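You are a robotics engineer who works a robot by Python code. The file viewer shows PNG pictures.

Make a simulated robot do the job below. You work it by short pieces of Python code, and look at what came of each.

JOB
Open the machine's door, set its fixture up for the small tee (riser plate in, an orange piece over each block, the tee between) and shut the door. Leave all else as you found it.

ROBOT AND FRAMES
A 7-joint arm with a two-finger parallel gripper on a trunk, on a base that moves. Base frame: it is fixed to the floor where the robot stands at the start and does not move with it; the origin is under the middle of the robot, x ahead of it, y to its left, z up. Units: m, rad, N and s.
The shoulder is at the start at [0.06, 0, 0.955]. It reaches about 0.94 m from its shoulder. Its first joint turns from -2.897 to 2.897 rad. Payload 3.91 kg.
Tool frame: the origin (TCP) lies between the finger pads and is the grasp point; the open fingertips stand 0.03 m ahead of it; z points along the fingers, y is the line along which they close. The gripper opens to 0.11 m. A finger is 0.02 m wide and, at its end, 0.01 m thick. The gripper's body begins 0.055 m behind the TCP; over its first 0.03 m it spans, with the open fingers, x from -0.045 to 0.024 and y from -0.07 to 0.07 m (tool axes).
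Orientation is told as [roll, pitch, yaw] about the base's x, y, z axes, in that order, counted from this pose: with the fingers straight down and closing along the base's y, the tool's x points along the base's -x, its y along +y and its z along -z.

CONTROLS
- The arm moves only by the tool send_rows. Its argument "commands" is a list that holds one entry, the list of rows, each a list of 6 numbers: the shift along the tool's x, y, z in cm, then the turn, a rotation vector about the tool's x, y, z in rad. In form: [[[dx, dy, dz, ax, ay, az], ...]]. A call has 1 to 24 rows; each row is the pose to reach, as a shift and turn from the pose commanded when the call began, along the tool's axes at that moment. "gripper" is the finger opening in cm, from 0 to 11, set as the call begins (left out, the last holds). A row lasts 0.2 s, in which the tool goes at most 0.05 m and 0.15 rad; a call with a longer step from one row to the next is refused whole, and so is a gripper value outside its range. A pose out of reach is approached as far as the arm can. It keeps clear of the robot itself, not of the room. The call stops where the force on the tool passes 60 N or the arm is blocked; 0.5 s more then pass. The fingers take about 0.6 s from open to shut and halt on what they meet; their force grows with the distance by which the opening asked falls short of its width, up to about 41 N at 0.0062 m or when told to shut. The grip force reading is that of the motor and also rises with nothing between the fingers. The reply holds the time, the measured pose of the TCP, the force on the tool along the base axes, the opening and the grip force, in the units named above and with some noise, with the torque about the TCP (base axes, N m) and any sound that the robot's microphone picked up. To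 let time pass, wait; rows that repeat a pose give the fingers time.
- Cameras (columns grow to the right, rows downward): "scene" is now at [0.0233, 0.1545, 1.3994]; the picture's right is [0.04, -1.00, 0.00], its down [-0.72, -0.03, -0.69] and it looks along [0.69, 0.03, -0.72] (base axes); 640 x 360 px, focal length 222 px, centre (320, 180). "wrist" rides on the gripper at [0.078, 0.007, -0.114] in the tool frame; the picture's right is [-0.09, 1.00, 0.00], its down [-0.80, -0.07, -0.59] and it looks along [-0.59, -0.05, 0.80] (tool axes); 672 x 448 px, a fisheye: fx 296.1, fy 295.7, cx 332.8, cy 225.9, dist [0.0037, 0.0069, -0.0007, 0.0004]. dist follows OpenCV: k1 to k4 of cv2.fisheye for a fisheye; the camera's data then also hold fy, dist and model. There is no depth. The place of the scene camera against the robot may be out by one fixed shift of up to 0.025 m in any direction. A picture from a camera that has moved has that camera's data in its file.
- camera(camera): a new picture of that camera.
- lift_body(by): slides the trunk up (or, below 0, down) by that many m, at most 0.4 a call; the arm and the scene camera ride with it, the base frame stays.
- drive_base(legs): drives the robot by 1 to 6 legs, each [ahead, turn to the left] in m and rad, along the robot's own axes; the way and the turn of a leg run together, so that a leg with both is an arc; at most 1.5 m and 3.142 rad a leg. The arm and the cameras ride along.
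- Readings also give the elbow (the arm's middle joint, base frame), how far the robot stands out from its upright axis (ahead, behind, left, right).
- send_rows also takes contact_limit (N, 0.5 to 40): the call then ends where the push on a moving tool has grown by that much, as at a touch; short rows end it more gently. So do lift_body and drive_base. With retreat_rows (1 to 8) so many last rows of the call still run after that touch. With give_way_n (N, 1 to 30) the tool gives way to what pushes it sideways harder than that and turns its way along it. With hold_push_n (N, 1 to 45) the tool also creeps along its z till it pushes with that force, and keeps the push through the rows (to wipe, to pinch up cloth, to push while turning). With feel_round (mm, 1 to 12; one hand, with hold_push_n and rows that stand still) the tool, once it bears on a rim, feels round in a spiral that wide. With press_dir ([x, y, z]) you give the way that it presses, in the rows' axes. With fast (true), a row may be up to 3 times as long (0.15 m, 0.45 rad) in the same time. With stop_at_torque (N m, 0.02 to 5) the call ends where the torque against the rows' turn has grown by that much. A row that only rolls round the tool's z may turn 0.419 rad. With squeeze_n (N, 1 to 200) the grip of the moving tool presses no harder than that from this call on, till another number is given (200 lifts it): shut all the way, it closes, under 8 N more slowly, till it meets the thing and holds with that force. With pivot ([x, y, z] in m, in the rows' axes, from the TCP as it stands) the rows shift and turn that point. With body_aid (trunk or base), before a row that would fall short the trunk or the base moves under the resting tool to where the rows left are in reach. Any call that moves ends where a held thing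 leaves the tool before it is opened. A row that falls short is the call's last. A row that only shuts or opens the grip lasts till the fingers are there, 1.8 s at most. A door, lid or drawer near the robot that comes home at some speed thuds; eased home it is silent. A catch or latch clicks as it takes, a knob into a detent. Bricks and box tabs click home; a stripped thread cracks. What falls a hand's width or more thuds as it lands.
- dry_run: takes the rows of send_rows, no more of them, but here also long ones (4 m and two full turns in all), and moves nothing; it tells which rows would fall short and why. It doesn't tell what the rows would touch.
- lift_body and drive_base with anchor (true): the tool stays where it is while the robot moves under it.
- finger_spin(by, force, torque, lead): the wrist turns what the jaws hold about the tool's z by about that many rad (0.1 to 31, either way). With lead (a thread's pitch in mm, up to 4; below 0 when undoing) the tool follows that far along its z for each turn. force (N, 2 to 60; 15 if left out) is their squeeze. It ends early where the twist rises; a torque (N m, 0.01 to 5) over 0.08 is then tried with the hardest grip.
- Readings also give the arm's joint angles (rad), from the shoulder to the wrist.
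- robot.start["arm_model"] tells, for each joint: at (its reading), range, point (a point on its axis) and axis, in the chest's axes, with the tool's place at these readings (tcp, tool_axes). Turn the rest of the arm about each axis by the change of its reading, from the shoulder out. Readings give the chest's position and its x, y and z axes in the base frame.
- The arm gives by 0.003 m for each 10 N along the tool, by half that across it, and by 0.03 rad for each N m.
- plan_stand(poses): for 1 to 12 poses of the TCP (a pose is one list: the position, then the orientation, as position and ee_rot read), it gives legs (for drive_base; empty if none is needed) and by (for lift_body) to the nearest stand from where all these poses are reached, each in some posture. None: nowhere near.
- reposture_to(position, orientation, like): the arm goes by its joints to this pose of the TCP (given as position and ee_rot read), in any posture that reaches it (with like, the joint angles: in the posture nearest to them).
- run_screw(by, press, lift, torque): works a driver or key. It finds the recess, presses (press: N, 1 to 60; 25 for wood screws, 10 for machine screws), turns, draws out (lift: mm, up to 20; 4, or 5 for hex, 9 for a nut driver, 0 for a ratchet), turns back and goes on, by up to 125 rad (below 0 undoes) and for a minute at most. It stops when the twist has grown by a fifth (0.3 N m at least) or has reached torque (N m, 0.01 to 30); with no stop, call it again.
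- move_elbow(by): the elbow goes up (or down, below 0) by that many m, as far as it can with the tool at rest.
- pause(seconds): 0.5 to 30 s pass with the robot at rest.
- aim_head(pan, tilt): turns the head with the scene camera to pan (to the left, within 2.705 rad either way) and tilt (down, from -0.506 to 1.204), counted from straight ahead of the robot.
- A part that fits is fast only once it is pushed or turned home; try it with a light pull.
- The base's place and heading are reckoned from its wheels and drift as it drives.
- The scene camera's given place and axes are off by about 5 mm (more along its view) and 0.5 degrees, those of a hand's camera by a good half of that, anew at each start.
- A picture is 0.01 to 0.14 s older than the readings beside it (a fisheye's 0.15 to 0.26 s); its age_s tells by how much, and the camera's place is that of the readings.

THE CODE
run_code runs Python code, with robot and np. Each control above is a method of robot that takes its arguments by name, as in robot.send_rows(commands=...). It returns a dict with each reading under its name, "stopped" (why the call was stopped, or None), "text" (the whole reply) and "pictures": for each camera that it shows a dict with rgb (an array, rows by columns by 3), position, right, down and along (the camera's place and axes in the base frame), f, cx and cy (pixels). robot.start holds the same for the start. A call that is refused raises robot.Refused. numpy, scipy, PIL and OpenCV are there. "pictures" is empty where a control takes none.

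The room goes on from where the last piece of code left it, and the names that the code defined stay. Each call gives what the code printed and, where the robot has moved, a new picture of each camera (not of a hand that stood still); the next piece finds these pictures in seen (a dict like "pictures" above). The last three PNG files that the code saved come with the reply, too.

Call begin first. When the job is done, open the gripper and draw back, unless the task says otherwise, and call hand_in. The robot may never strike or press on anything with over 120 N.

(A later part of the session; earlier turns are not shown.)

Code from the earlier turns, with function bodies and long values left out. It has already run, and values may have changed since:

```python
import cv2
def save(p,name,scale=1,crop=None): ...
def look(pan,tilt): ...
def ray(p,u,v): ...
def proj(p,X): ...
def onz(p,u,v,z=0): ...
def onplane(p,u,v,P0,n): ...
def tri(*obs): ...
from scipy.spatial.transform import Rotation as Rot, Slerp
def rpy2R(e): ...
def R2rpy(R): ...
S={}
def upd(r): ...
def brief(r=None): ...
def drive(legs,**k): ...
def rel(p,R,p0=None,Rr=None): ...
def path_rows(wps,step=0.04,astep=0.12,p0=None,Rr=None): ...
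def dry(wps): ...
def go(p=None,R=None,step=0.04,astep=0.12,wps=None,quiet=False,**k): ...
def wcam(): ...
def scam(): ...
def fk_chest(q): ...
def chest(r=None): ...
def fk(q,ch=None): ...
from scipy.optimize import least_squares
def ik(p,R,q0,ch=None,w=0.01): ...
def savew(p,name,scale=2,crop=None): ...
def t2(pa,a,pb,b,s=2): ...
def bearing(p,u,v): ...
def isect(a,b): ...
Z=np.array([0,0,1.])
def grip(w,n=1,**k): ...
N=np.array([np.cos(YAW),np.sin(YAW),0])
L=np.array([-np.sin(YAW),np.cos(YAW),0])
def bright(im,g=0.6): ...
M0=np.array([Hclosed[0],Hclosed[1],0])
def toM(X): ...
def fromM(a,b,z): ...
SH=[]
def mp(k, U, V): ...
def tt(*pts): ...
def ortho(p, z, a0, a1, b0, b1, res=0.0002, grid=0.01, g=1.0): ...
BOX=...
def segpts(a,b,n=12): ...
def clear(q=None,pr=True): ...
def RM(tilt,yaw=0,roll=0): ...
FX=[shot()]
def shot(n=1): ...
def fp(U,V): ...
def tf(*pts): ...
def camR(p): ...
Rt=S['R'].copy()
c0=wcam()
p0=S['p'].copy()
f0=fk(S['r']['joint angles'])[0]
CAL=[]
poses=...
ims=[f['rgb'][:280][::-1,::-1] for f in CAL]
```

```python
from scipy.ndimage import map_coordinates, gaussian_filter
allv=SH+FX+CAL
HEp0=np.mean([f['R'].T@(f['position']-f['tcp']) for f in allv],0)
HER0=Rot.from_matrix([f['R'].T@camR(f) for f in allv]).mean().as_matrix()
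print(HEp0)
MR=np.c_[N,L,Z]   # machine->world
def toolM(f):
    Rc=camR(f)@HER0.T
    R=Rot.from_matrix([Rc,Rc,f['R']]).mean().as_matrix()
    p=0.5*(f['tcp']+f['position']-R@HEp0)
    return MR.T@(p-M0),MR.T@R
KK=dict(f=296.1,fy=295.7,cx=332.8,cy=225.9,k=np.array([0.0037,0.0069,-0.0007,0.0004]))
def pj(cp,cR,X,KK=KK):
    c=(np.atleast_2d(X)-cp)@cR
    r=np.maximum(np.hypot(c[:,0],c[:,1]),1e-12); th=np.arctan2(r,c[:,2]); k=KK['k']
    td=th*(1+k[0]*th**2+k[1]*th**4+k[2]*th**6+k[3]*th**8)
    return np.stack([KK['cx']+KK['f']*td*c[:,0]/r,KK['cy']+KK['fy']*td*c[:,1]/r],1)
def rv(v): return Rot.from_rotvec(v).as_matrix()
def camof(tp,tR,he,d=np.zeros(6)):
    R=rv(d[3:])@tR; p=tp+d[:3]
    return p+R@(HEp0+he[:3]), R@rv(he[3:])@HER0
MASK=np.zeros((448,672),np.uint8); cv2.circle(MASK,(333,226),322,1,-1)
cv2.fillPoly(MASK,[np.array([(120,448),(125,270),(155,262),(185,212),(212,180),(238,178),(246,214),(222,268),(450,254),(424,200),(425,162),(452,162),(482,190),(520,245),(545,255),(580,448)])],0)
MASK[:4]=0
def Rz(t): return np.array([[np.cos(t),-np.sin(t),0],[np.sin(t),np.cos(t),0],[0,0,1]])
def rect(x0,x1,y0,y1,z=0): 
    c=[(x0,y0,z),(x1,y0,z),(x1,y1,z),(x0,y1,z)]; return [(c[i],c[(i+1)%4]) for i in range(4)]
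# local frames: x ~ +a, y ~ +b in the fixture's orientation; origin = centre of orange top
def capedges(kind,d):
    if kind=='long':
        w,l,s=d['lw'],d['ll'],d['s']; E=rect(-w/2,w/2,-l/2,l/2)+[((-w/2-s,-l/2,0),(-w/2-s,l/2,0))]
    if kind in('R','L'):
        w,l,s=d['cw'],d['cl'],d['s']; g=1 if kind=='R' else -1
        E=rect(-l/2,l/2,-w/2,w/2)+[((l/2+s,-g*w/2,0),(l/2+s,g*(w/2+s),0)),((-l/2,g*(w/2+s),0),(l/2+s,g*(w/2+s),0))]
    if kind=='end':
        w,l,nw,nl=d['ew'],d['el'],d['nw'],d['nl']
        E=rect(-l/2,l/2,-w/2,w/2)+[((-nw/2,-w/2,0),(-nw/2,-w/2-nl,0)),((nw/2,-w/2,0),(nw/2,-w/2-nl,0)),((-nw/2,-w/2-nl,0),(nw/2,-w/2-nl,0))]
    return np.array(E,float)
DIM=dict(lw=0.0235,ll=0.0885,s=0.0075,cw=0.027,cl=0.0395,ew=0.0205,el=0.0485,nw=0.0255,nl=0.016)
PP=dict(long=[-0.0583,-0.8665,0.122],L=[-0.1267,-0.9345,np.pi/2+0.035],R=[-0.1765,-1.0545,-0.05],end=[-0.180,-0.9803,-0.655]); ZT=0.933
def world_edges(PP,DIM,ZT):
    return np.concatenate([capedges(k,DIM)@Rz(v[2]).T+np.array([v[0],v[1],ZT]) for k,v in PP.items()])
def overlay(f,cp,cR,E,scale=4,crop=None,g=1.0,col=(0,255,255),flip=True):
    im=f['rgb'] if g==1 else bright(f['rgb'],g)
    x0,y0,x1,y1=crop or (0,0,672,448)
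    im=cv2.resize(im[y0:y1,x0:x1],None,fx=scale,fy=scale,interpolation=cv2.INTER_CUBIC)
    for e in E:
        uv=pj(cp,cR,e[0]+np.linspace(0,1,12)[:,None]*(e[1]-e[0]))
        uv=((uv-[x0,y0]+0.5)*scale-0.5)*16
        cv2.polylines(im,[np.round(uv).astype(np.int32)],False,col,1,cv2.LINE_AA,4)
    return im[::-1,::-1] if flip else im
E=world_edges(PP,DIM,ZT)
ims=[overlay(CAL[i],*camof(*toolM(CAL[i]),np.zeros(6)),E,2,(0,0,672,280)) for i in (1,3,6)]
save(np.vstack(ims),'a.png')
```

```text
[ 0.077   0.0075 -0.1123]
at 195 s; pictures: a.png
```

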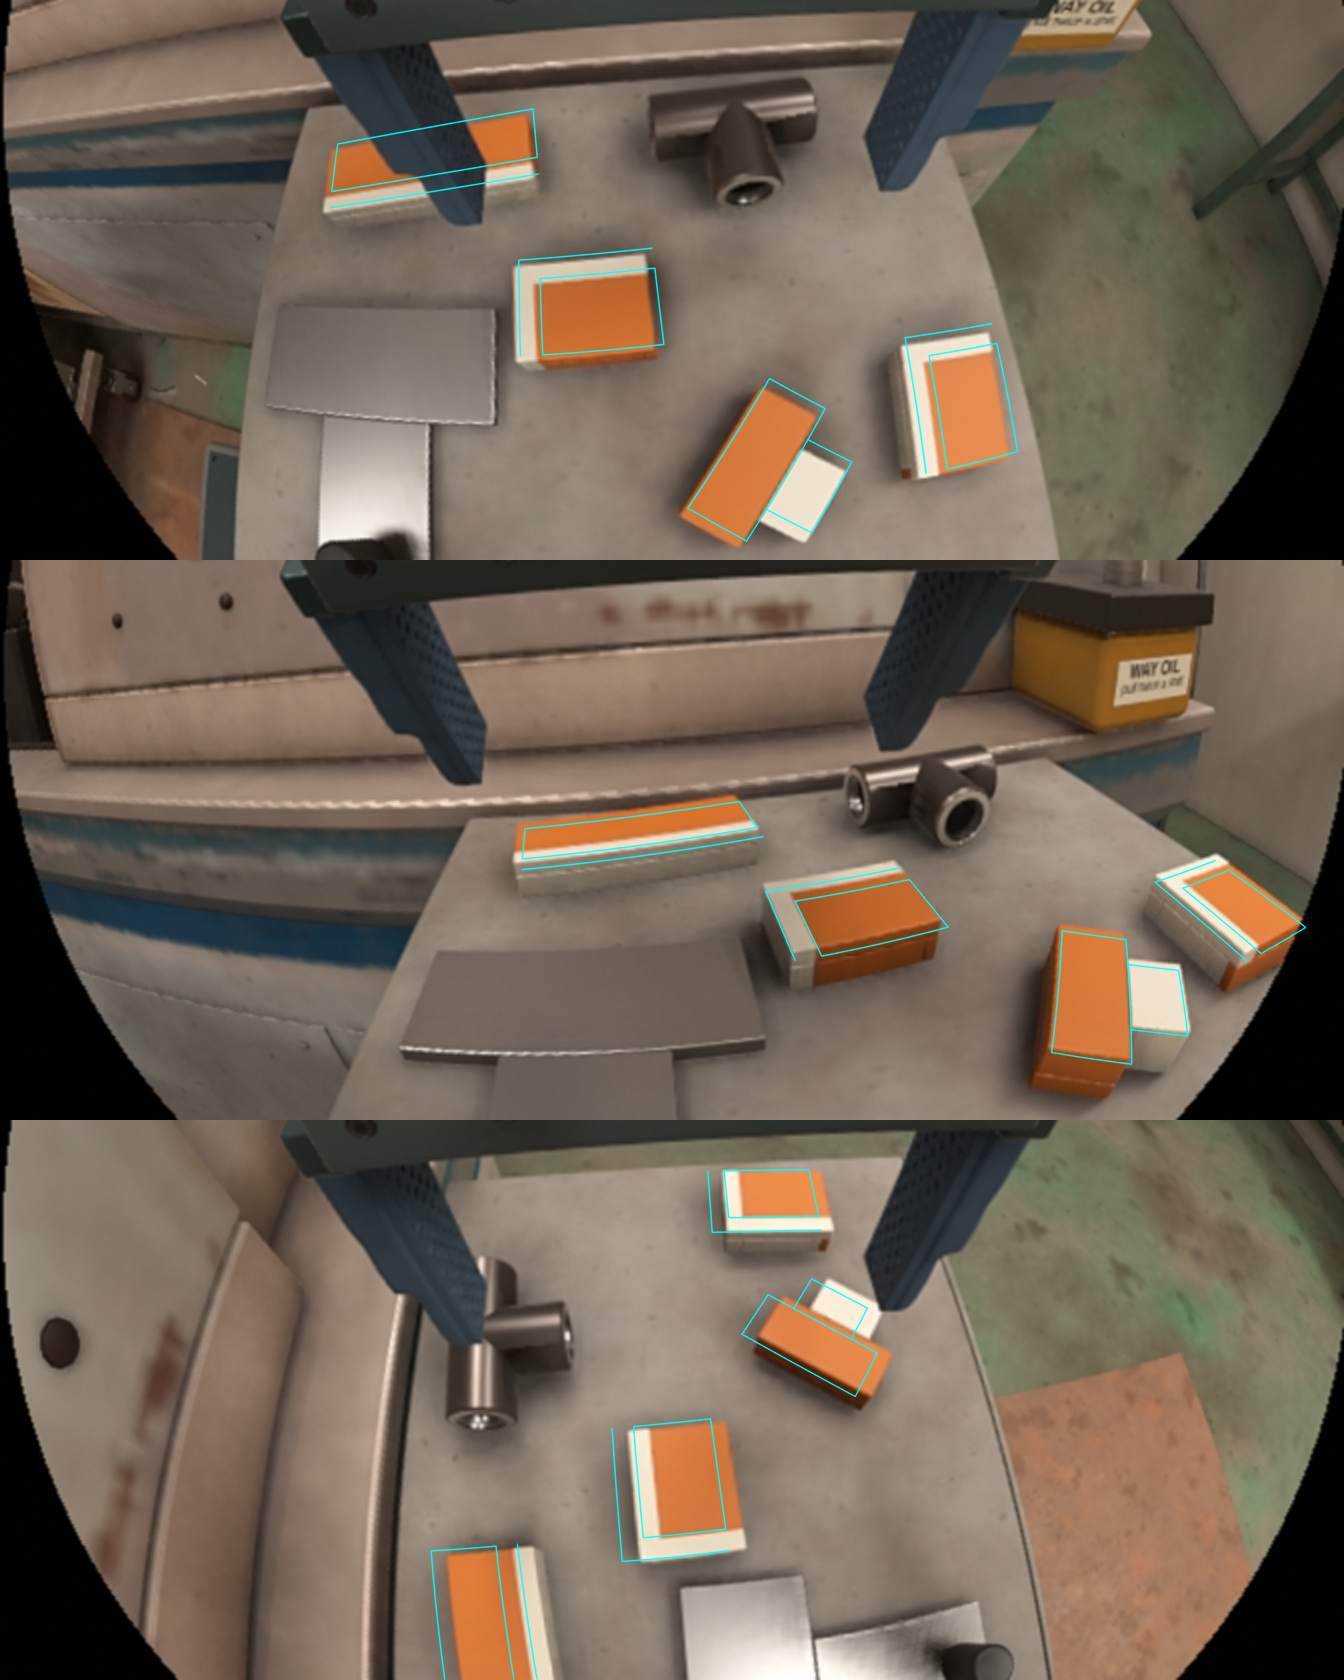

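```python
def prep(f,sig=0.6):
    if 'lin' not in f:
        im=f.get('f32',f['rgb'].astype(np.float32))
        f['lin']=np.stack([gaussian_filter(im[...,c],sig) for c in range(3)],-1)
    return f['lin']
def samp(im,uv):
    sh=uv.shape[:-1]; uv=uv.reshape(-1,2)
    return np.stack([map_coordinates(im[...,c],[uv[:,1],uv[:,0]],order=3 if False else 1,mode='nearest') for c in range(3)],-1).reshape(*sh,3)
def edge_samples(E,ds=0.003,m=0.002):
    idx=[];ts=[]
    for i,e in enumerate(E):
        l=np.linalg.norm(e[1]-e[0]); n=max(2,int((l-2*m)/ds))
        for t in np.linspace(m/l,1-m/l,n): idx.append(i);ts.append(t)
    return np.array(idx),np.array(ts)
def ptsof(E,idx,ts): return E[idx,0]+ts[:,None]*(E[idx,1]-E[idx,0])
def normals(cp,cR,E,idx,ts):
    uv=pj(cp,cR,ptsof(E,idx,ts)); d=pj(cp,cR,ptsof(E,idx,ts+0.01))-uv
    d/=np.linalg.norm(d,axis=1)[:,None]; return uv,np.c_[-d[:,1],d[:,0]]
def inmask(uv,mask):
    u=np.round(uv).astype(int); ok=(u[:,0]>=0)&(u[:,0]<672)&(u[:,1]>=0)&(u[:,1]<448)
    ok[ok]=mask[u[ok,1],u[ok,0]]>0; return ok
def gradmag(im,uv,n): return np.linalg.norm(samp(im,uv+0.5*n)-samp(im,uv-0.5*n),axis=-1)
def best_shift(im,uv,n,R=11):
    sh=np.array([(x,y) for x in range(-R,R+1) for y in range(-R,R+1)],float)
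    sc=np.sqrt(gradmag(im,uv[None]+sh[:,None],n[None])).mean(1); return sh[np.argmax(sc)]
def find_edges(im,uv,n,rng=2.5,thr=6):
    s=np.arange(-rng,rng+1e-6,0.125)
    g=gradmag(im,uv[:,None]+s[None,:,None]*n[:,None],n[:,None])
    g=gaussian_filter(g,(0,2.5),mode='nearest')
    k=np.argmax(g,1); ok=(k>0)&(k<len(s)-1)&(g.max(1)>thr)
    return uv+s[k][:,None]*n,ok,g.max(1)
names=list(PP); dk=list(DIM); TM=[toolM(f) for f in CAL]
def unpack(x):
    he=x[:6]; zt=x[6]; pp={k:x[7+3*i:10+3*i] for i,k in enumerate(names)}; dim=dict(zip(dk,x[19:19+len(dk)])); dv=x[19+len(dk):].reshape(-1,6)
    return he,zt,pp,dim,dv
x=np.r_[np.zeros(6),ZT,np.concatenate([PP[k] for k in names]),[DIM[k] for k in dk],np.zeros(6*len(CAL))]
E=world_edges(PP,DIM,ZT); idx,ts=edge_samples(E)
part=np.concatenate([[i]*len(capedges(k,DIM)) for i,k in enumerate(names)])[idx]
for it in range(4):
    he,zt,pp,dim,dv=unpack(x); E=world_edges(pp,dim,zt); obs=[]
    for f,tm,d in zip(CAL,TM,dv):
        im=prep(f); uv,n=normals(*camof(*tm,he,d),E,idx,ts); ok0=inmask(uv,MASK)
        if it==0:
            for j in range(4):
                m=(part==j)
                if (m&ok0).sum()>0.7*m.sum(): uv[m]+=best_shift(im,uv[m&ok0],n[m&ok0])
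                else: ok0[m]=False
        q,ok,g=find_edges(im,uv,n,2.5 if it<2 else 1.5,10); ok&=ok0; obs.append((q[ok],n[ok],ok))
    def res(x):
        he,zt,pp,dim,dv=unpack(x); X=ptsof(world_edges(pp,dim,zt),idx,ts); r=[]
        for (q,n,ok),tm,d in zip(obs,TM,dv):
            e=((pj(*camof(*tm,he,d),X[ok])-q)*n).sum(1)/0.4
            r.append(np.sign(e)*np.sqrt(2*np.log1p(e*e/2))*0.6)
        r.append((dv/[.0006,.0006,.0006,.0015,.0015,.0015]).ravel()); r.append(he/[.003,.003,.003,.006,.006,.006])
        return np.concatenate(r)
    s=least_squares(res,x,x_scale=0.001,max_nfev=15); x=s.x
    he,zt,pp,dim,dv=unpack(x); print(it,s.cost,len(s.fun),he*1000,zt)
print(pp);print({k:round(v*1000,2) for k,v in dim.items()});print(dv*1000)
print('sd',np.sqrt(np.diag(np.linalg.inv(s.jac.T@s.jac)))[:10]*1000)
E=world_edges(pp,dim,zt)
save(np.vstack([overlay(CAL[i],*camof(*TM[i],he,dv[i]),E,2,(0,0,672,280)) for i in (1,3,6)]),'a.png')
```

```text
0 124.710819975916 2274 [ 1.5401  0.7075 -2.6333 -0.9998  2.547  -0.1014] 0.936741240308327
1 129.49934320147602 2492 [ 1.6925  0.884  -2.4045 -0.488   1.6637  0.6789] 0.9366237608822638
2 114.56034219235153 2479 [ 1.6747  0.9662 -2.3956 -0.1781  1.6392  1.1502] 0.9366336749241292
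3 114.5763600781107 2480 [ 1.6757  0.9907 -2.382  -0.0649  1.6113  1.2456] 0.9366357433384568
{'long': array([-0.0631, -0.8634,  0.1242]), 'L': array([-0.1306, -0.931 ,  1.6087]), 'R': array([-0.1804, -1.05  , -0.0661]), 'end': array([-0.1844, -0.9763, -0.656 ])}
{'lw': np.float64(23.32), 'll': np.float64(88.33), 's': np.float64(7.15), 'cw': np.float64(26.9), 'cl': np.float64(38.36), 'ew': np.float64(20.96), 'el': np.float64(48.23), 'nw': np.float64(25.9), 'nl': np.float64(16.34)}
[[-0.0668  0.6203 -0.1001  0.3331 -0.1513 -0.242 ]
 [ 0.017   0.153   0.7114 -0.1269 -0.091  -0.4471]
 [ 0.1916 -0.3905 -0.5897 -0.1997  0.9236 -0.1564]
 [-0.3584  0.1393 -0.5926  1.0769  0.9895 -1.1561]
 [ 0.0019  0.3797 -0.2391  0.3877 -0.1289  0.0394]
 [-0.2363  0.5605  0.6101  0.199   0.1546 -0.3964]
 [ 0.519   0.1145 -0.1673  0.0001 -0.5775 -0.1071]
 [-0.1818 -0.2998  0.1741 -0.4898  0.3747  1.2792]
 [-0.5355 -0.842  -0.0049 -1.3545  0.1     0.0943]
 [ 0.6479 -0.4359  0.1986 -0.3964 -0.1795  0.7384]]
sd [0.4649 0.4541 1.0362 1.3094 0.9364 2.176  0.7553 0.5187 0.5089 2.4064]
at 195 s; pictures: a.png
```

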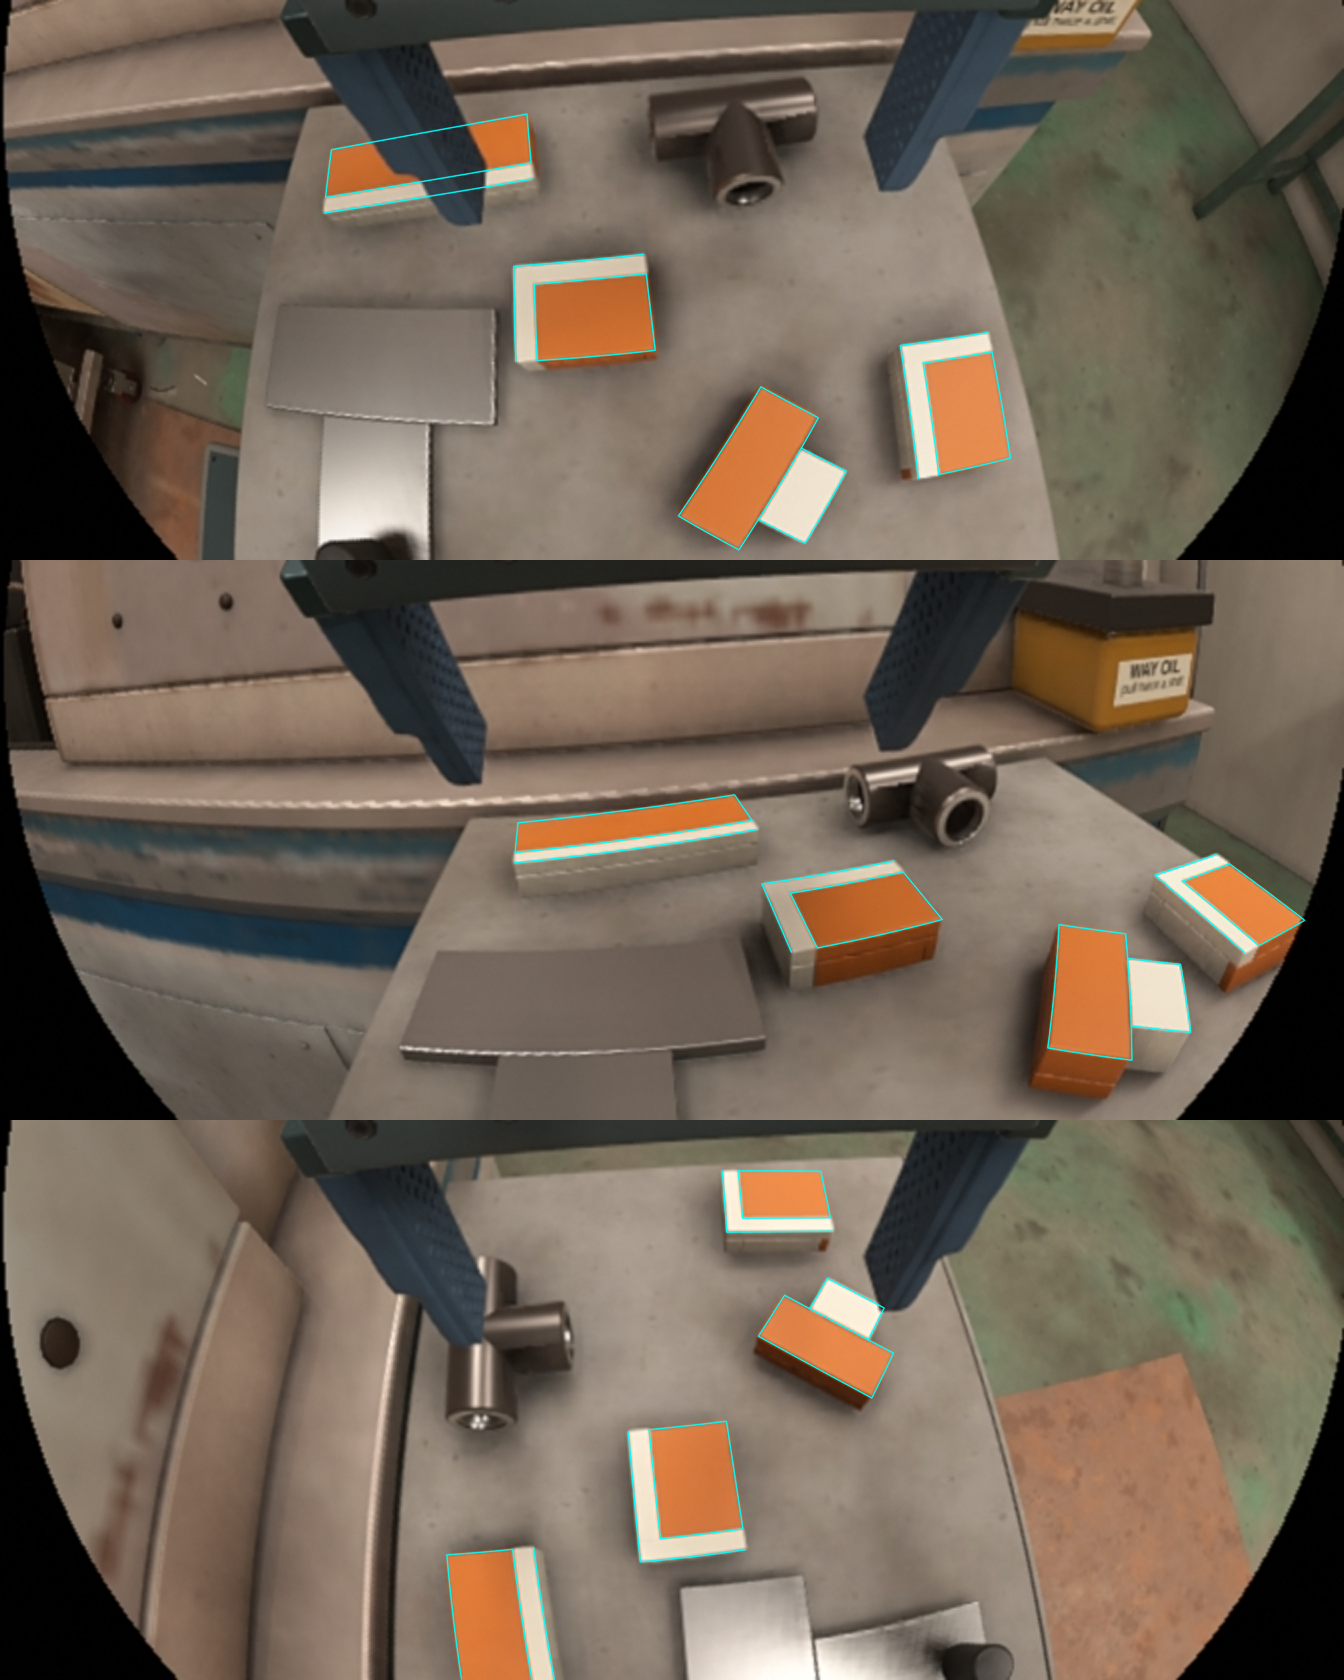

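```python
HE=he.copy(); PP={k:v.copy() for k,v in pp.items()}; DIM=dict(dim); ZT=zt
for f,tm,d in zip(CAL,TM,dv): f['cam']=camof(*tm,HE,d)
def cam(f): return f['cam'] if 'cam' in f else camof(*toolM(f),HE)
def persp(f,X,half=0.04,px=700,g=1.0,E=None,asp=0.6,col=(0,255,255)):
    # virtual pinhole view centred on machine point X, upright
    cp,cR=cam(f); X=np.array(X,float); d=X-cp; D=np.linalg.norm(d); z=d/D
    xr=np.cross(z,[0,0,1.]) if abs(z[2])<0.98 else np.array([0,-1.,0]); xr-=z*(xr@z); xr/=np.linalg.norm(xr); yd=np.cross(z,xr)
    H=int(px*asp); sc=2*half/px
    U,V=np.meshgrid((np.arange(px)-px/2)*sc,(np.arange(H)-H/2)*sc)
    uv=pj(cp,cR,X+U.reshape(-1,1)*xr+V.reshape(-1,1)*yd).astype(np.float32)
    src=f.get('f32',f['rgb'].astype(np.float32))
    im=np.clip(cv2.remap(src.astype(np.float32),uv[:,0].reshape(U.shape),uv[:,1].reshape(U.shape),cv2.INTER_CUBIC),0,255)
    im=np.ascontiguousarray((255*(im/255)**g).astype(np.uint8))
    def pp_(Y):
        Y=np.atleast_2d(Y)-cp; k=D/(Y@z); return np.c_[(Y@xr)*k/sc+px/2,(Y@yd)*k/sc+H/2]
    if E is not None:
        Es=E if isinstance(E,list) else [(E,col)]
        for EE,cc in Es:
            for e in EE: cv2.polylines(im,[np.round(pp_(np.array(e))*16).astype(np.int32)],False,cc,1,cv2.LINE_AA,4)
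    def inv(u,v):
        dd=X+(u-px/2)*sc*xr+(v-H/2)*sc*yd-cp; return cp,dd/np.linalg.norm(dd)
    persp.inv=inv
    return im
ims=[persp(CAL[3],[-0.13,-0.925,0.927],0.04),persp(CAL[3],[-0.16,-0.85,0.92],0.06),persp(CAL[7],[-0.13,-0.92,0.927],0.035),persp(CAL[7],[-0.19,-0.85,0.93],0.055),persp(CAL[6],[-0.175,-1.04,0.927],0.04),persp(CAL[2],[-0.19,-0.98,0.927],0.04)]
save(np.vstack([np.hstack(ims[2*i:2*i+2]) for i in range(3)]),'a.png')
```

```text
at 195 s; pictures: a.png
```

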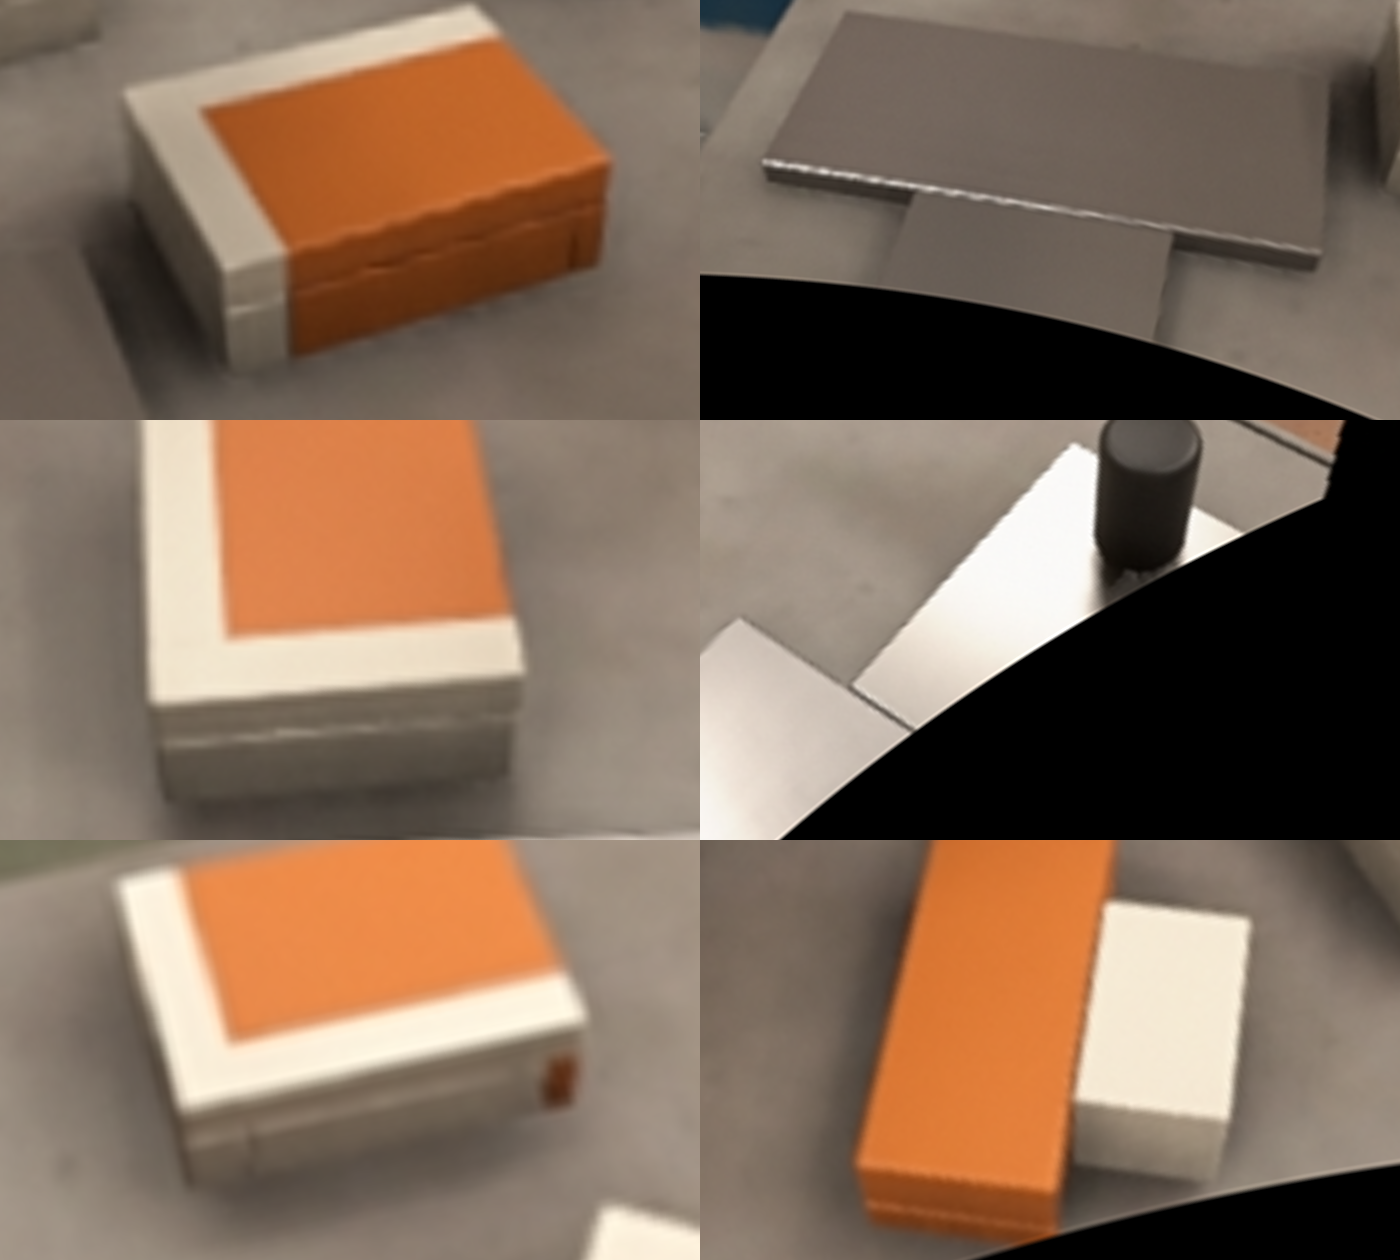

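```python
def fit_edges(views,model,x0,prior=None,its=((3.0,6),(2,6),(1.5,6)),masks=None,ds=0.003,m=0.002,shift=0,vis=None,sig=0.6):
    # views: list of f ; model(x)-> edges ; cameras fixed
    x=np.array(x0,float); idx,ts=edge_samples(model(x),ds,m)
    for it,(rng,thr) in enumerate(its):
        E=model(x); obs=[]
        for j,f in enumerate(views):
            im=prep(f); uv,n=normals(*cam(f),E,idx,ts); ok0=inmask(uv,MASK if masks is None else masks[j])
            if vis is not None: ok0&=vis(x,cam(f)[0])[idx]
            if it==0 and shift and ok0.sum()>10: uv+=best_shift(im,uv[ok0],n[ok0],shift)
            q,ok,g=find_edges(im,uv,n,rng,thr); ok&=ok0; obs.append((q[ok],n[ok],ok))
        def res(x):
            X=ptsof(model(x),idx,ts); r=[]
            for (q,n,ok),f in zip(obs,views):
                e=((pj(*cam(f),X[ok])-q)*n).sum(1)/0.4; r.append(np.sign(e)*np.sqrt(2*np.log1p(e*e/2))*0.6)
            if prior is not None: r.append((x-np.array(x0))/np.array(prior))
            return np.concatenate(r)
        s=least_squares(res,x,x_scale=0.001,max_nfev=25); x=s.x
    sd=np.sqrt(np.diag(np.linalg.pinv(s.jac.T@s.jac)))
    return x,sd,(round(s.cost/len(s.fun),3),len(s.fun))
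def riser_local(cw,cl,sw,sl,dz=0):
    # origin: centre of the crossbar top
    e=rect(-cw/2,cw/2,-cl/2,cl/2); e=e[:3]+[((-cw/2,cl/2,0),(-cw/2,sw/2,0)),((-cw/2,-cl/2,0),(-cw/2,-sw/2,0))]
    x1=-cw/2-sl
    e+=[((-cw/2,sw/2,dz),(x1,sw/2,dz)),((-cw/2,-sw/2,dz),(x1,-sw/2,dz)),((x1,sw/2,dz),(x1,-sw/2,dz))]
    return np.array(e,float)
def rmodel(x): return riser_local(*x[4:9])@Rz(x[3]).T+x[:3]
xr,sd,c=fit_edges(CAL,rmodel,[-0.142,-0.8478,0.9255,0,0.042,0.094,0.0425,0.062,0],shift=4)
print(xr*1000,sd*1000,c)
E=rmodel(xr)
def circ(c,r,n=24,ax=2):
    t=np.linspace(0,2*np.pi,n+1); P=np.zeros((n+1,3)); i,j=[k for k in range(3) if k!=ax]; P[:,i]=r*np.cos(t); P[:,j]=r*np.sin(t); P+=c
    return np.stack([P[:-1],P[1:]],1)
kc=np.array([-0.215,-0.849,0.9255])
EK=np.concatenate([E,circ(kc,0.007),circ(kc+[0,0,0.028],0.007)])
ims=[persp(CAL[9],[-0.17,-0.85,0.925],0.07,E=EK,asp=0.9),persp(CAL[4],[-0.18,-0.85,0.925],0.07,E=EK,asp=0.9),persp(CAL[7],[-0.20,-0.85,0.935],0.04,E=EK,asp=0.9),persp(CAL[3],[-0.15,-0.85,0.925],0.06,E=EK,asp=0.9)]
save(np.vstack([np.hstack(ims[2*i:2*i+2]) for i in range(2)]),'a.png')
```

```text
[-144.1629 -849.8099  926.0953    3.3094   41.8441   89.6632   42.5567   62.0326   -0.1249] [0.0497 0.0705 0.0906 1.0629 0.0702 0.1717 0.0924 0.1217 0.1487] (np.float64(0.107), 626)
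at 195 s; pictures: a.png
```

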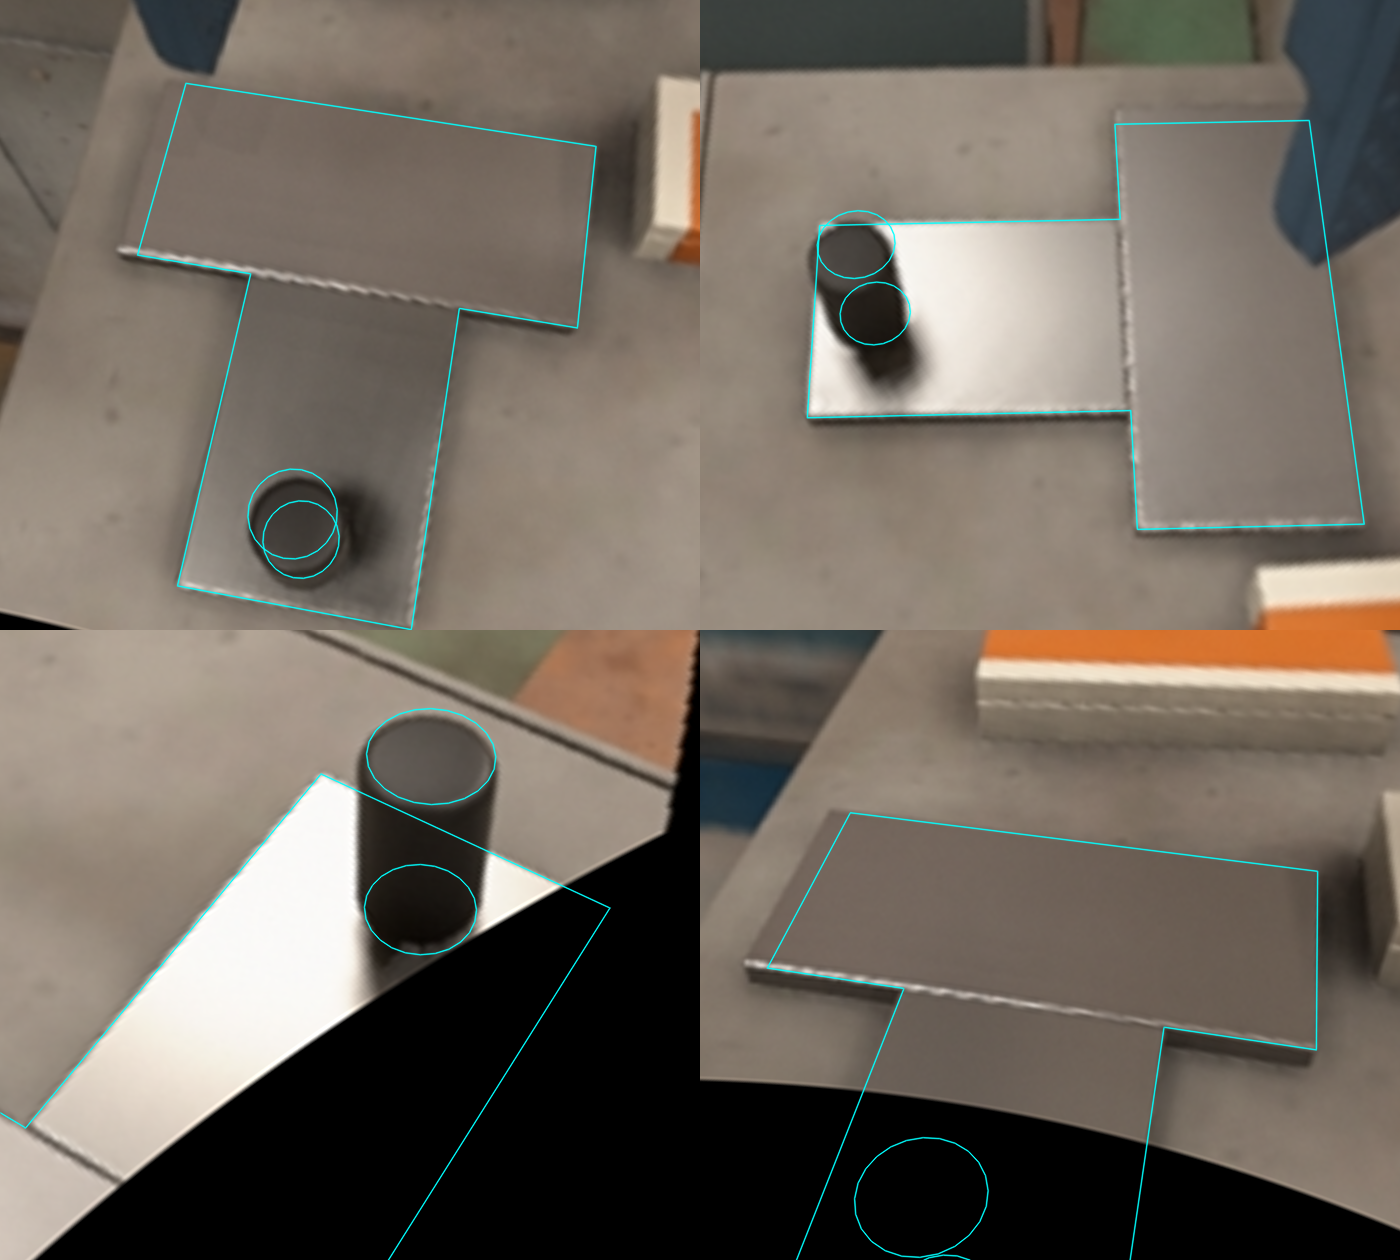

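```python
def riser_local(cw,yl,yr,sw,sl,z=0):
    x1=-cw/2-sl
    P=[(cw/2,-yr),(cw/2,yl),(-cw/2,yl),(-cw/2,sw/2),(x1,sw/2),(x1,-sw/2),(-cw/2,-sw/2),(-cw/2,-yr)]
    return np.array([((*P[i],z),(*P[(i+1)%8],z)) for i in range(8)],float)
def rmodel(x): return riser_local(*x[4:9])@Rz(x[3]).T+x[:3]
xr,sd,c=fit_edges(CAL,rmodel,[-0.1442,-0.8498,0.926,0.003,0.0418,0.0485,0.0448,0.0425,0.062])
print(xr*1000,sd*1000,c)
E=rmodel(xr); RD=xr[4:9].copy()
kc=np.array([-0.2163,-0.8500,0.926])
EK=np.concatenate([E,circ(kc,0.0078),circ(kc+[0,0,0.026],0.0078),rmodel(xr)-[0,0,0.004]])
def teeE(c,yaw,r=0.0135,l=0.066,rb=0.0125,lb=0.039):
    e=[circ(np.array([0,l/2,0]),r,ax=1),circ(np.array([0,-l/2,0]),r,ax=1),circ(np.array([-lb,0,0]),rb,ax=0)]
    return np.concatenate(e)@Rz(yaw).T+c
ET=teeE(np.array([-0.054,-0.9885,0.9352]),0.055)
ims=[persp(CAL[9],[-0.17,-0.85,0.925],0.07,E=EK,asp=0.7),persp(CAL[7],[-0.20,-0.85,0.935],0.04,E=EK,asp=0.7)]+[persp(CAL[i],[-0.065,-0.99,0.935],0.05,E=ET,asp=0.7,g=0.7) for i in (1,3,6,5)]
save(np.vstack([np.hstack(ims[2*i:2*i+2]) for i in range(3)]),'a.png')
```

```text
[-144.1707 -849.8413  926.0908    3.316    41.8528   49.2279   44.8032   42.5087   61.9918] [0.0463 0.0655 0.0721 1.0455 0.0741 0.1226 0.0834 0.087  0.126 ] (np.float64(0.119), 664)
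at 195 s; pictures: a.png
```

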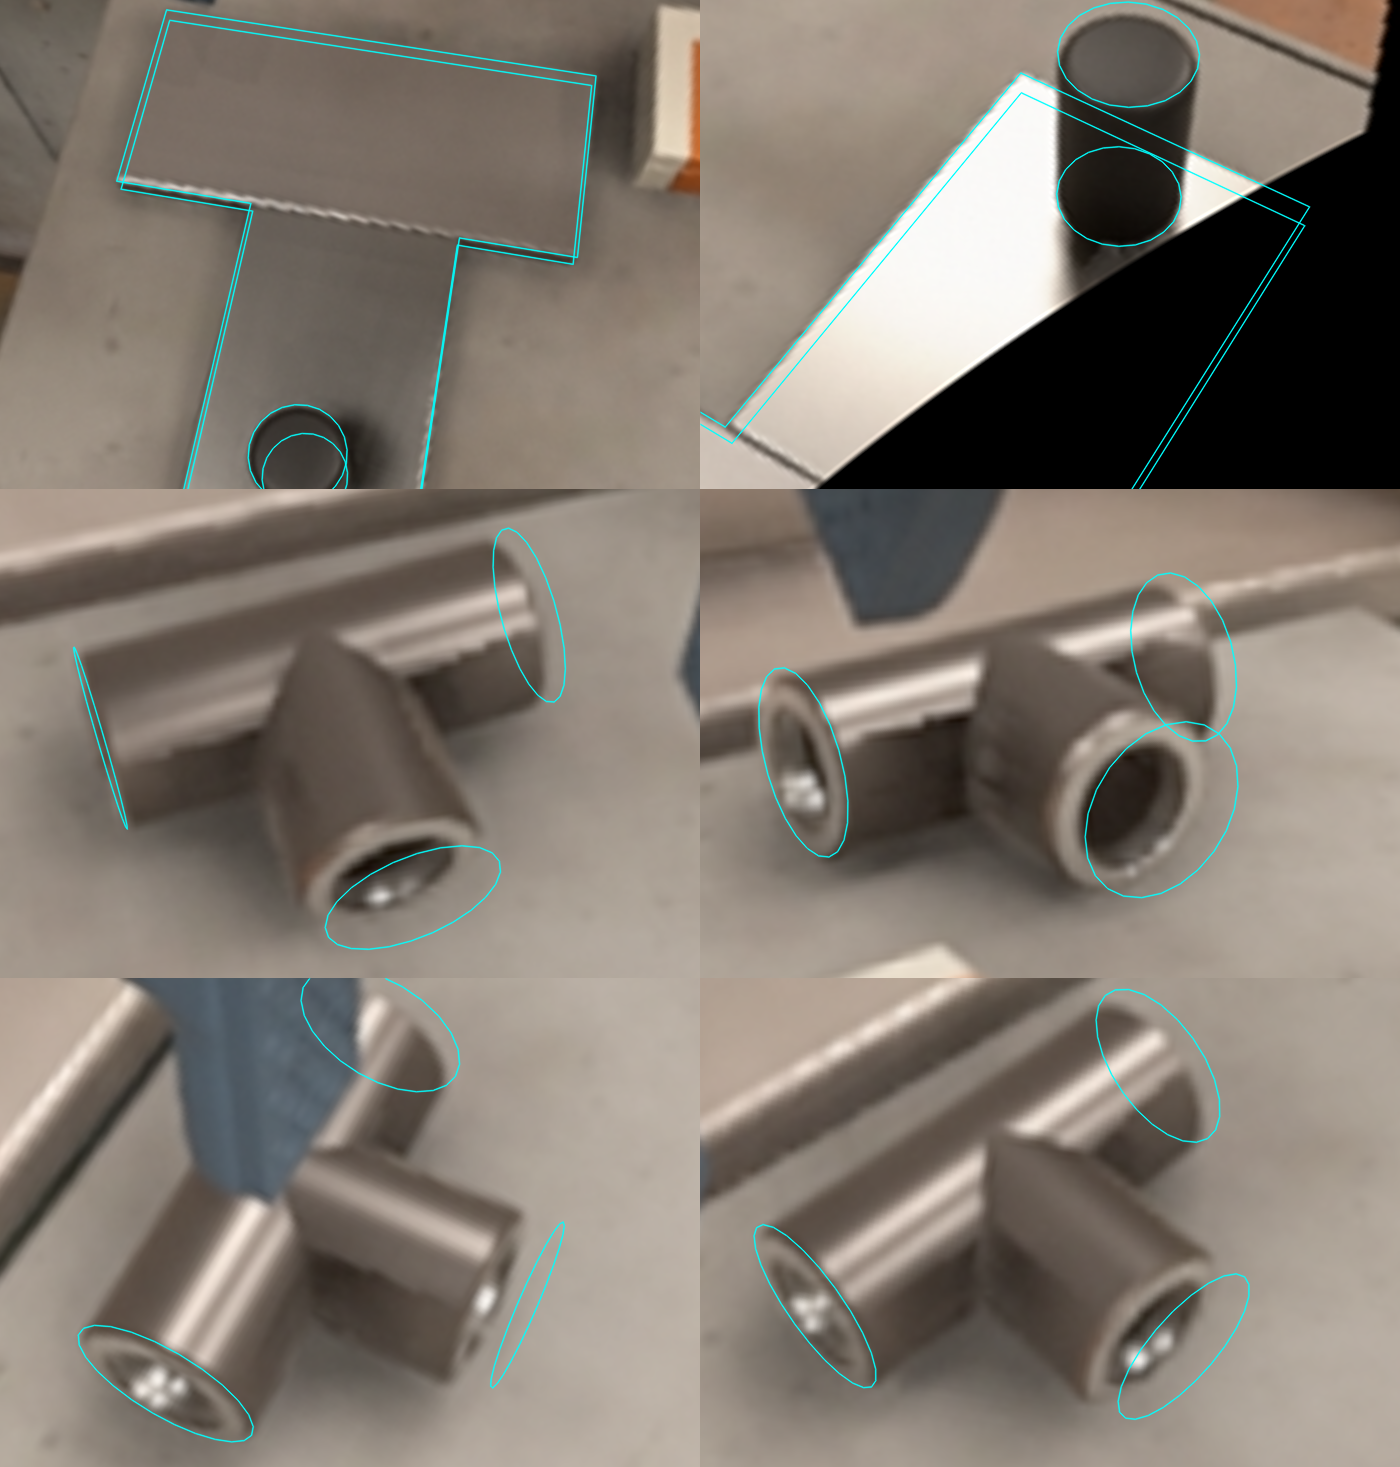

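```python
def RB(tilt,yaw=0): return RM(tilt,yaw)@Rz(np.pi)
def toFix():
    go(wps=[(fromM(-0.15,-0.8,1.1),RM(0.2)),(fromM(-0.13,-0.55,1.13),RM(0.3)),(fromM(-0.07,-0.27,1.15),RM(0.5))],quiet=True); clear()
toFix()
go(fromM(0.03,-0.22,1.14),RM(0.85)); clear()
for sg in (1,-1):
    dry([(S['p'],RM(0.85)@Rz(sg*k*np.pi/4)) for k in (1,2,3,4)]+[(fromM(0.30,-0.25,1.10),RB(0.85))])
```

```text
clear {'door': (0.154, 'wrist'), 'handle': (0.19, 'fore2'), 'pad': (0.383, 'wrist'), 'mount': (0.368, 'wrist'), 'jamb': (0.323, 'wrist'), 'shelf': (0.362, 'upper')} tcpM [-0.0738 -0.2713  1.1493] elbowM [-0.4714 -0.4548  1.3361]
t 200.3 pos [0.7377, 0.7552, 1.1371] rot [-0.01, -0.848, -0.098] F [0.1, -0.7, 0.8] T [0.0, 0.02, 0.0] w 0.1099 gf 0.1 stopped None
   q [-0.459, -0.269, 0.093, 2.203, -0.745, 0.572, 1.045] elbow [0.273, 0.6325, 1.3596] base [0.2769, 0.6585, -0.121] trunk [-0.428, 0.182]
   >> joints allow a turn about the tool's z of: [2.443, -4.363]
   clear {'door': (0.148, 'wrist'), 'handle': (0.219, 'fore2'), 'pad': (0.304, 'wrist'), 'mount': (0.3, 'wrist'), 'jamb': (0.243, 'wrist'), 'shelf': (0.363, 'upper')} tcpM [ 0.0306 -0.2179  1.1371] elbowM [-0.418  -0.3881  1.3595]
every row is in reach
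every row is in reach
at 200 s; pictures: scene, wrist
```

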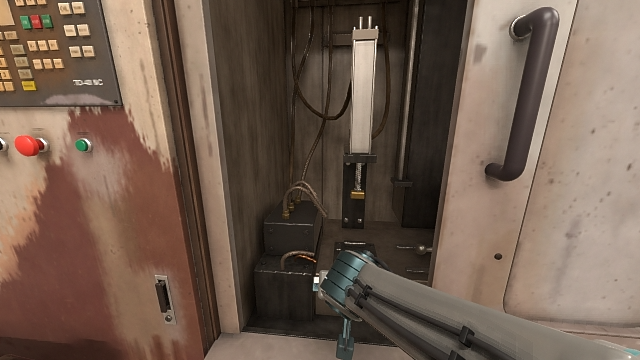

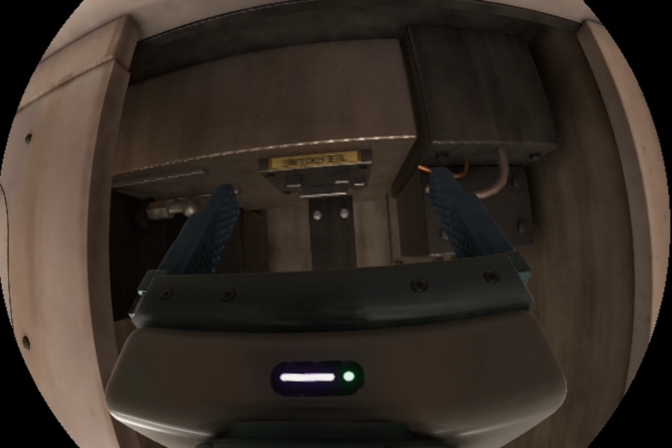

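```python
go(fromM(0.19,-0.28,1.30),RM(1.2,0.1),quiet=True); clear(); K1=shot(2)
go(fromM(0.19,-0.18,1.30),RM(1.2,-0.35),quiet=True); clear(); K2=shot(2)
save(np.vstack([bright(K1['rgb'])[:290],bright(K2['rgb'])[:290]]),'a.png',2)
```

```text
clear {'door': (0.052, 'wrist'), 'handle': (0.087, 'fore2'), 'pad': (0.155, 'wrist'), 'mount': (0.125, 'wrist'), 'jamb': (0.305, 'wrist'), 'shelf': (0.363, 'upper')} tcpM [ 0.1903 -0.2828  1.3015] elbowM [-0.3466 -0.3711  1.3648]
   clear {'door': (0.198, 'wrist'), 'handle': (0.194, 'fore'), 'pad': (0.162, 'wrist'), 'mount': (0.126, 'wrist'), 'jamb': (0.127, 'fore2'), 'shelf': (0.364, 'upper')} tcpM [ 0.1905 -0.1774  1.3006] elbowM [-0.2791 -0.311   1.3533]
at 205 s; pictures: scene, wrist, a.png
```

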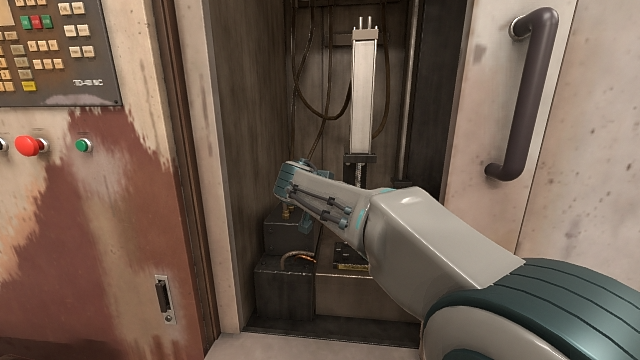

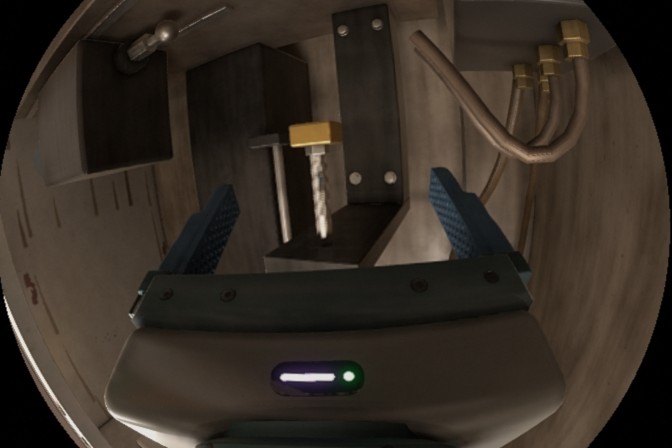

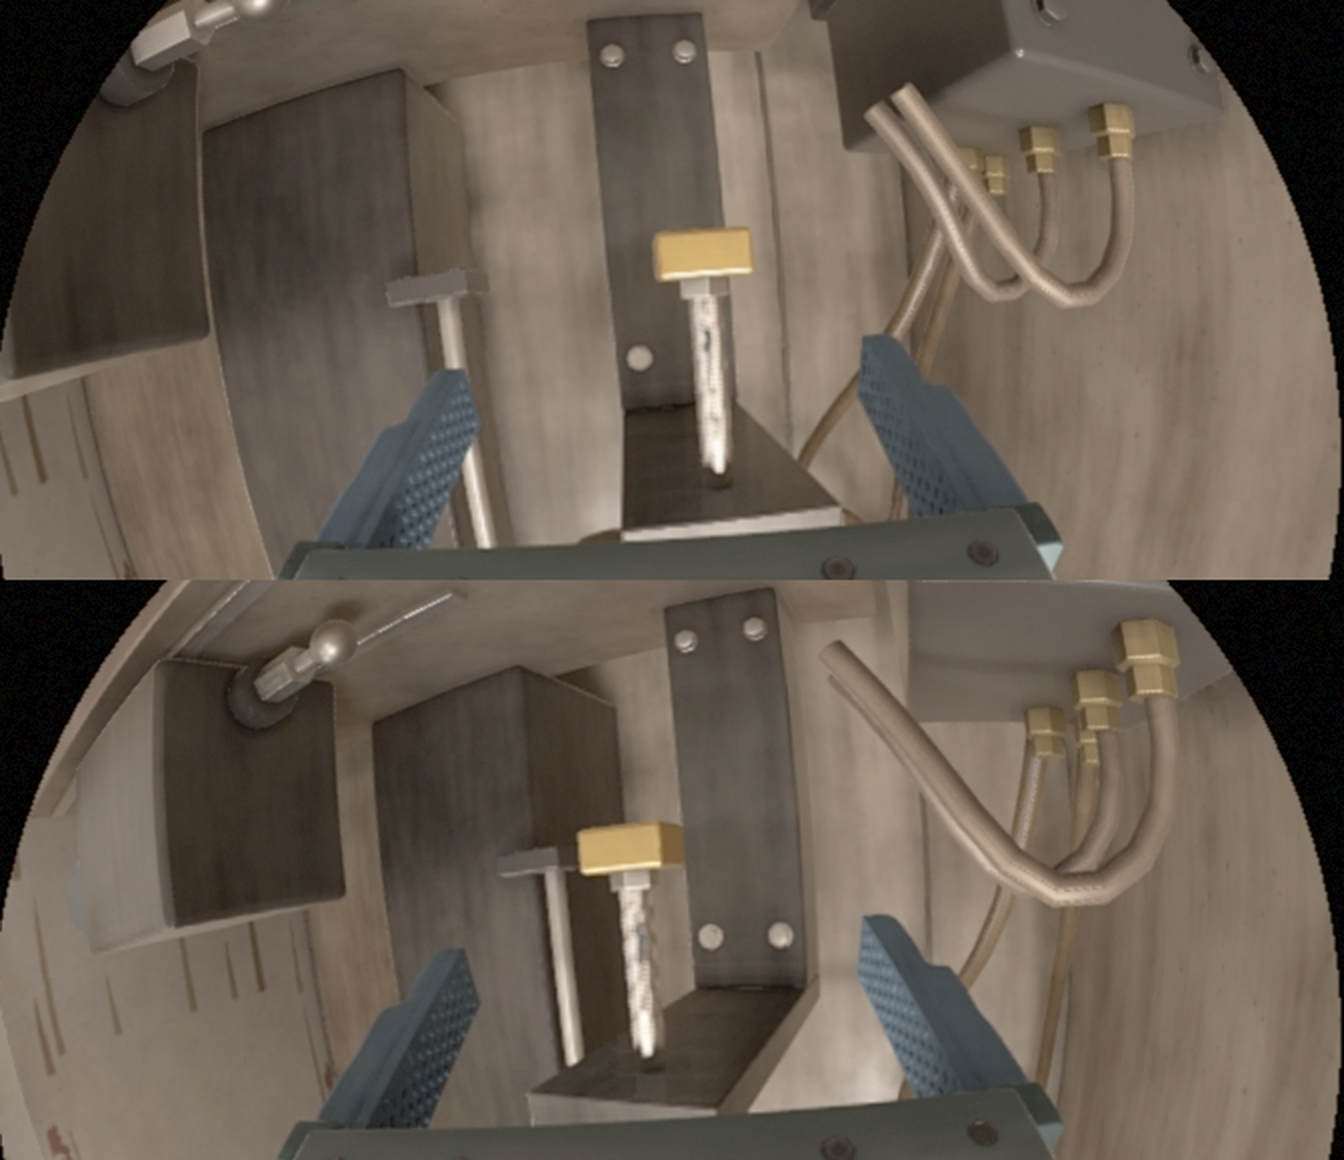

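```python
def rayM(f,u,v):
    cp,cR=cam(f); g=dict(position=cp,right=cR[:,0],down=cR[:,1],along=cR[:,2],f=296.1,fy=295.7,cx=332.8,cy=225.9,dist=KK['k'],model='fisheye'); return g,u,v
def triM(*obs): return tri(*[rayM(*o) for o in obs])
for n,(a,b) in dict(padR=((659,233),(581,830)),padL=((750,227),(659,823)),mountR=((622,530),(529,1094)),mountL=((839,507),(719,1108)),hose1=((903,89),(830,648)),hose2=((874,108),(835,678)),rod=((716,468),(648,1052))).items():
    print(n,*triM((K1,a[0]/2-.25,a[1]/2-.25),(K2,b[0]/2-.25,(b[1]-580)/2-.25)))
```

```text
padR [ 0.3219 -0.2697  1.2409] [0.0002, 0.0002]
padL [ 0.3216 -0.2284  1.2417] [0.0011, 0.0011]
mountR [ 0.293  -0.2989  1.3675] [0.001, 0.001]
mountL [ 0.2954 -0.2     1.3687] [0.0, 0.0]
hose1 [ 0.3214 -0.1437  1.1705] [0.0003, 0.0003]
hose2 [ 0.3543 -0.1457  1.1728] [0.0015, 0.0015]
rod [ 0.3355 -0.2505  1.3568] [0.0006, 0.0006]
at 205 s; pictures: none, as the robot has not moved
```

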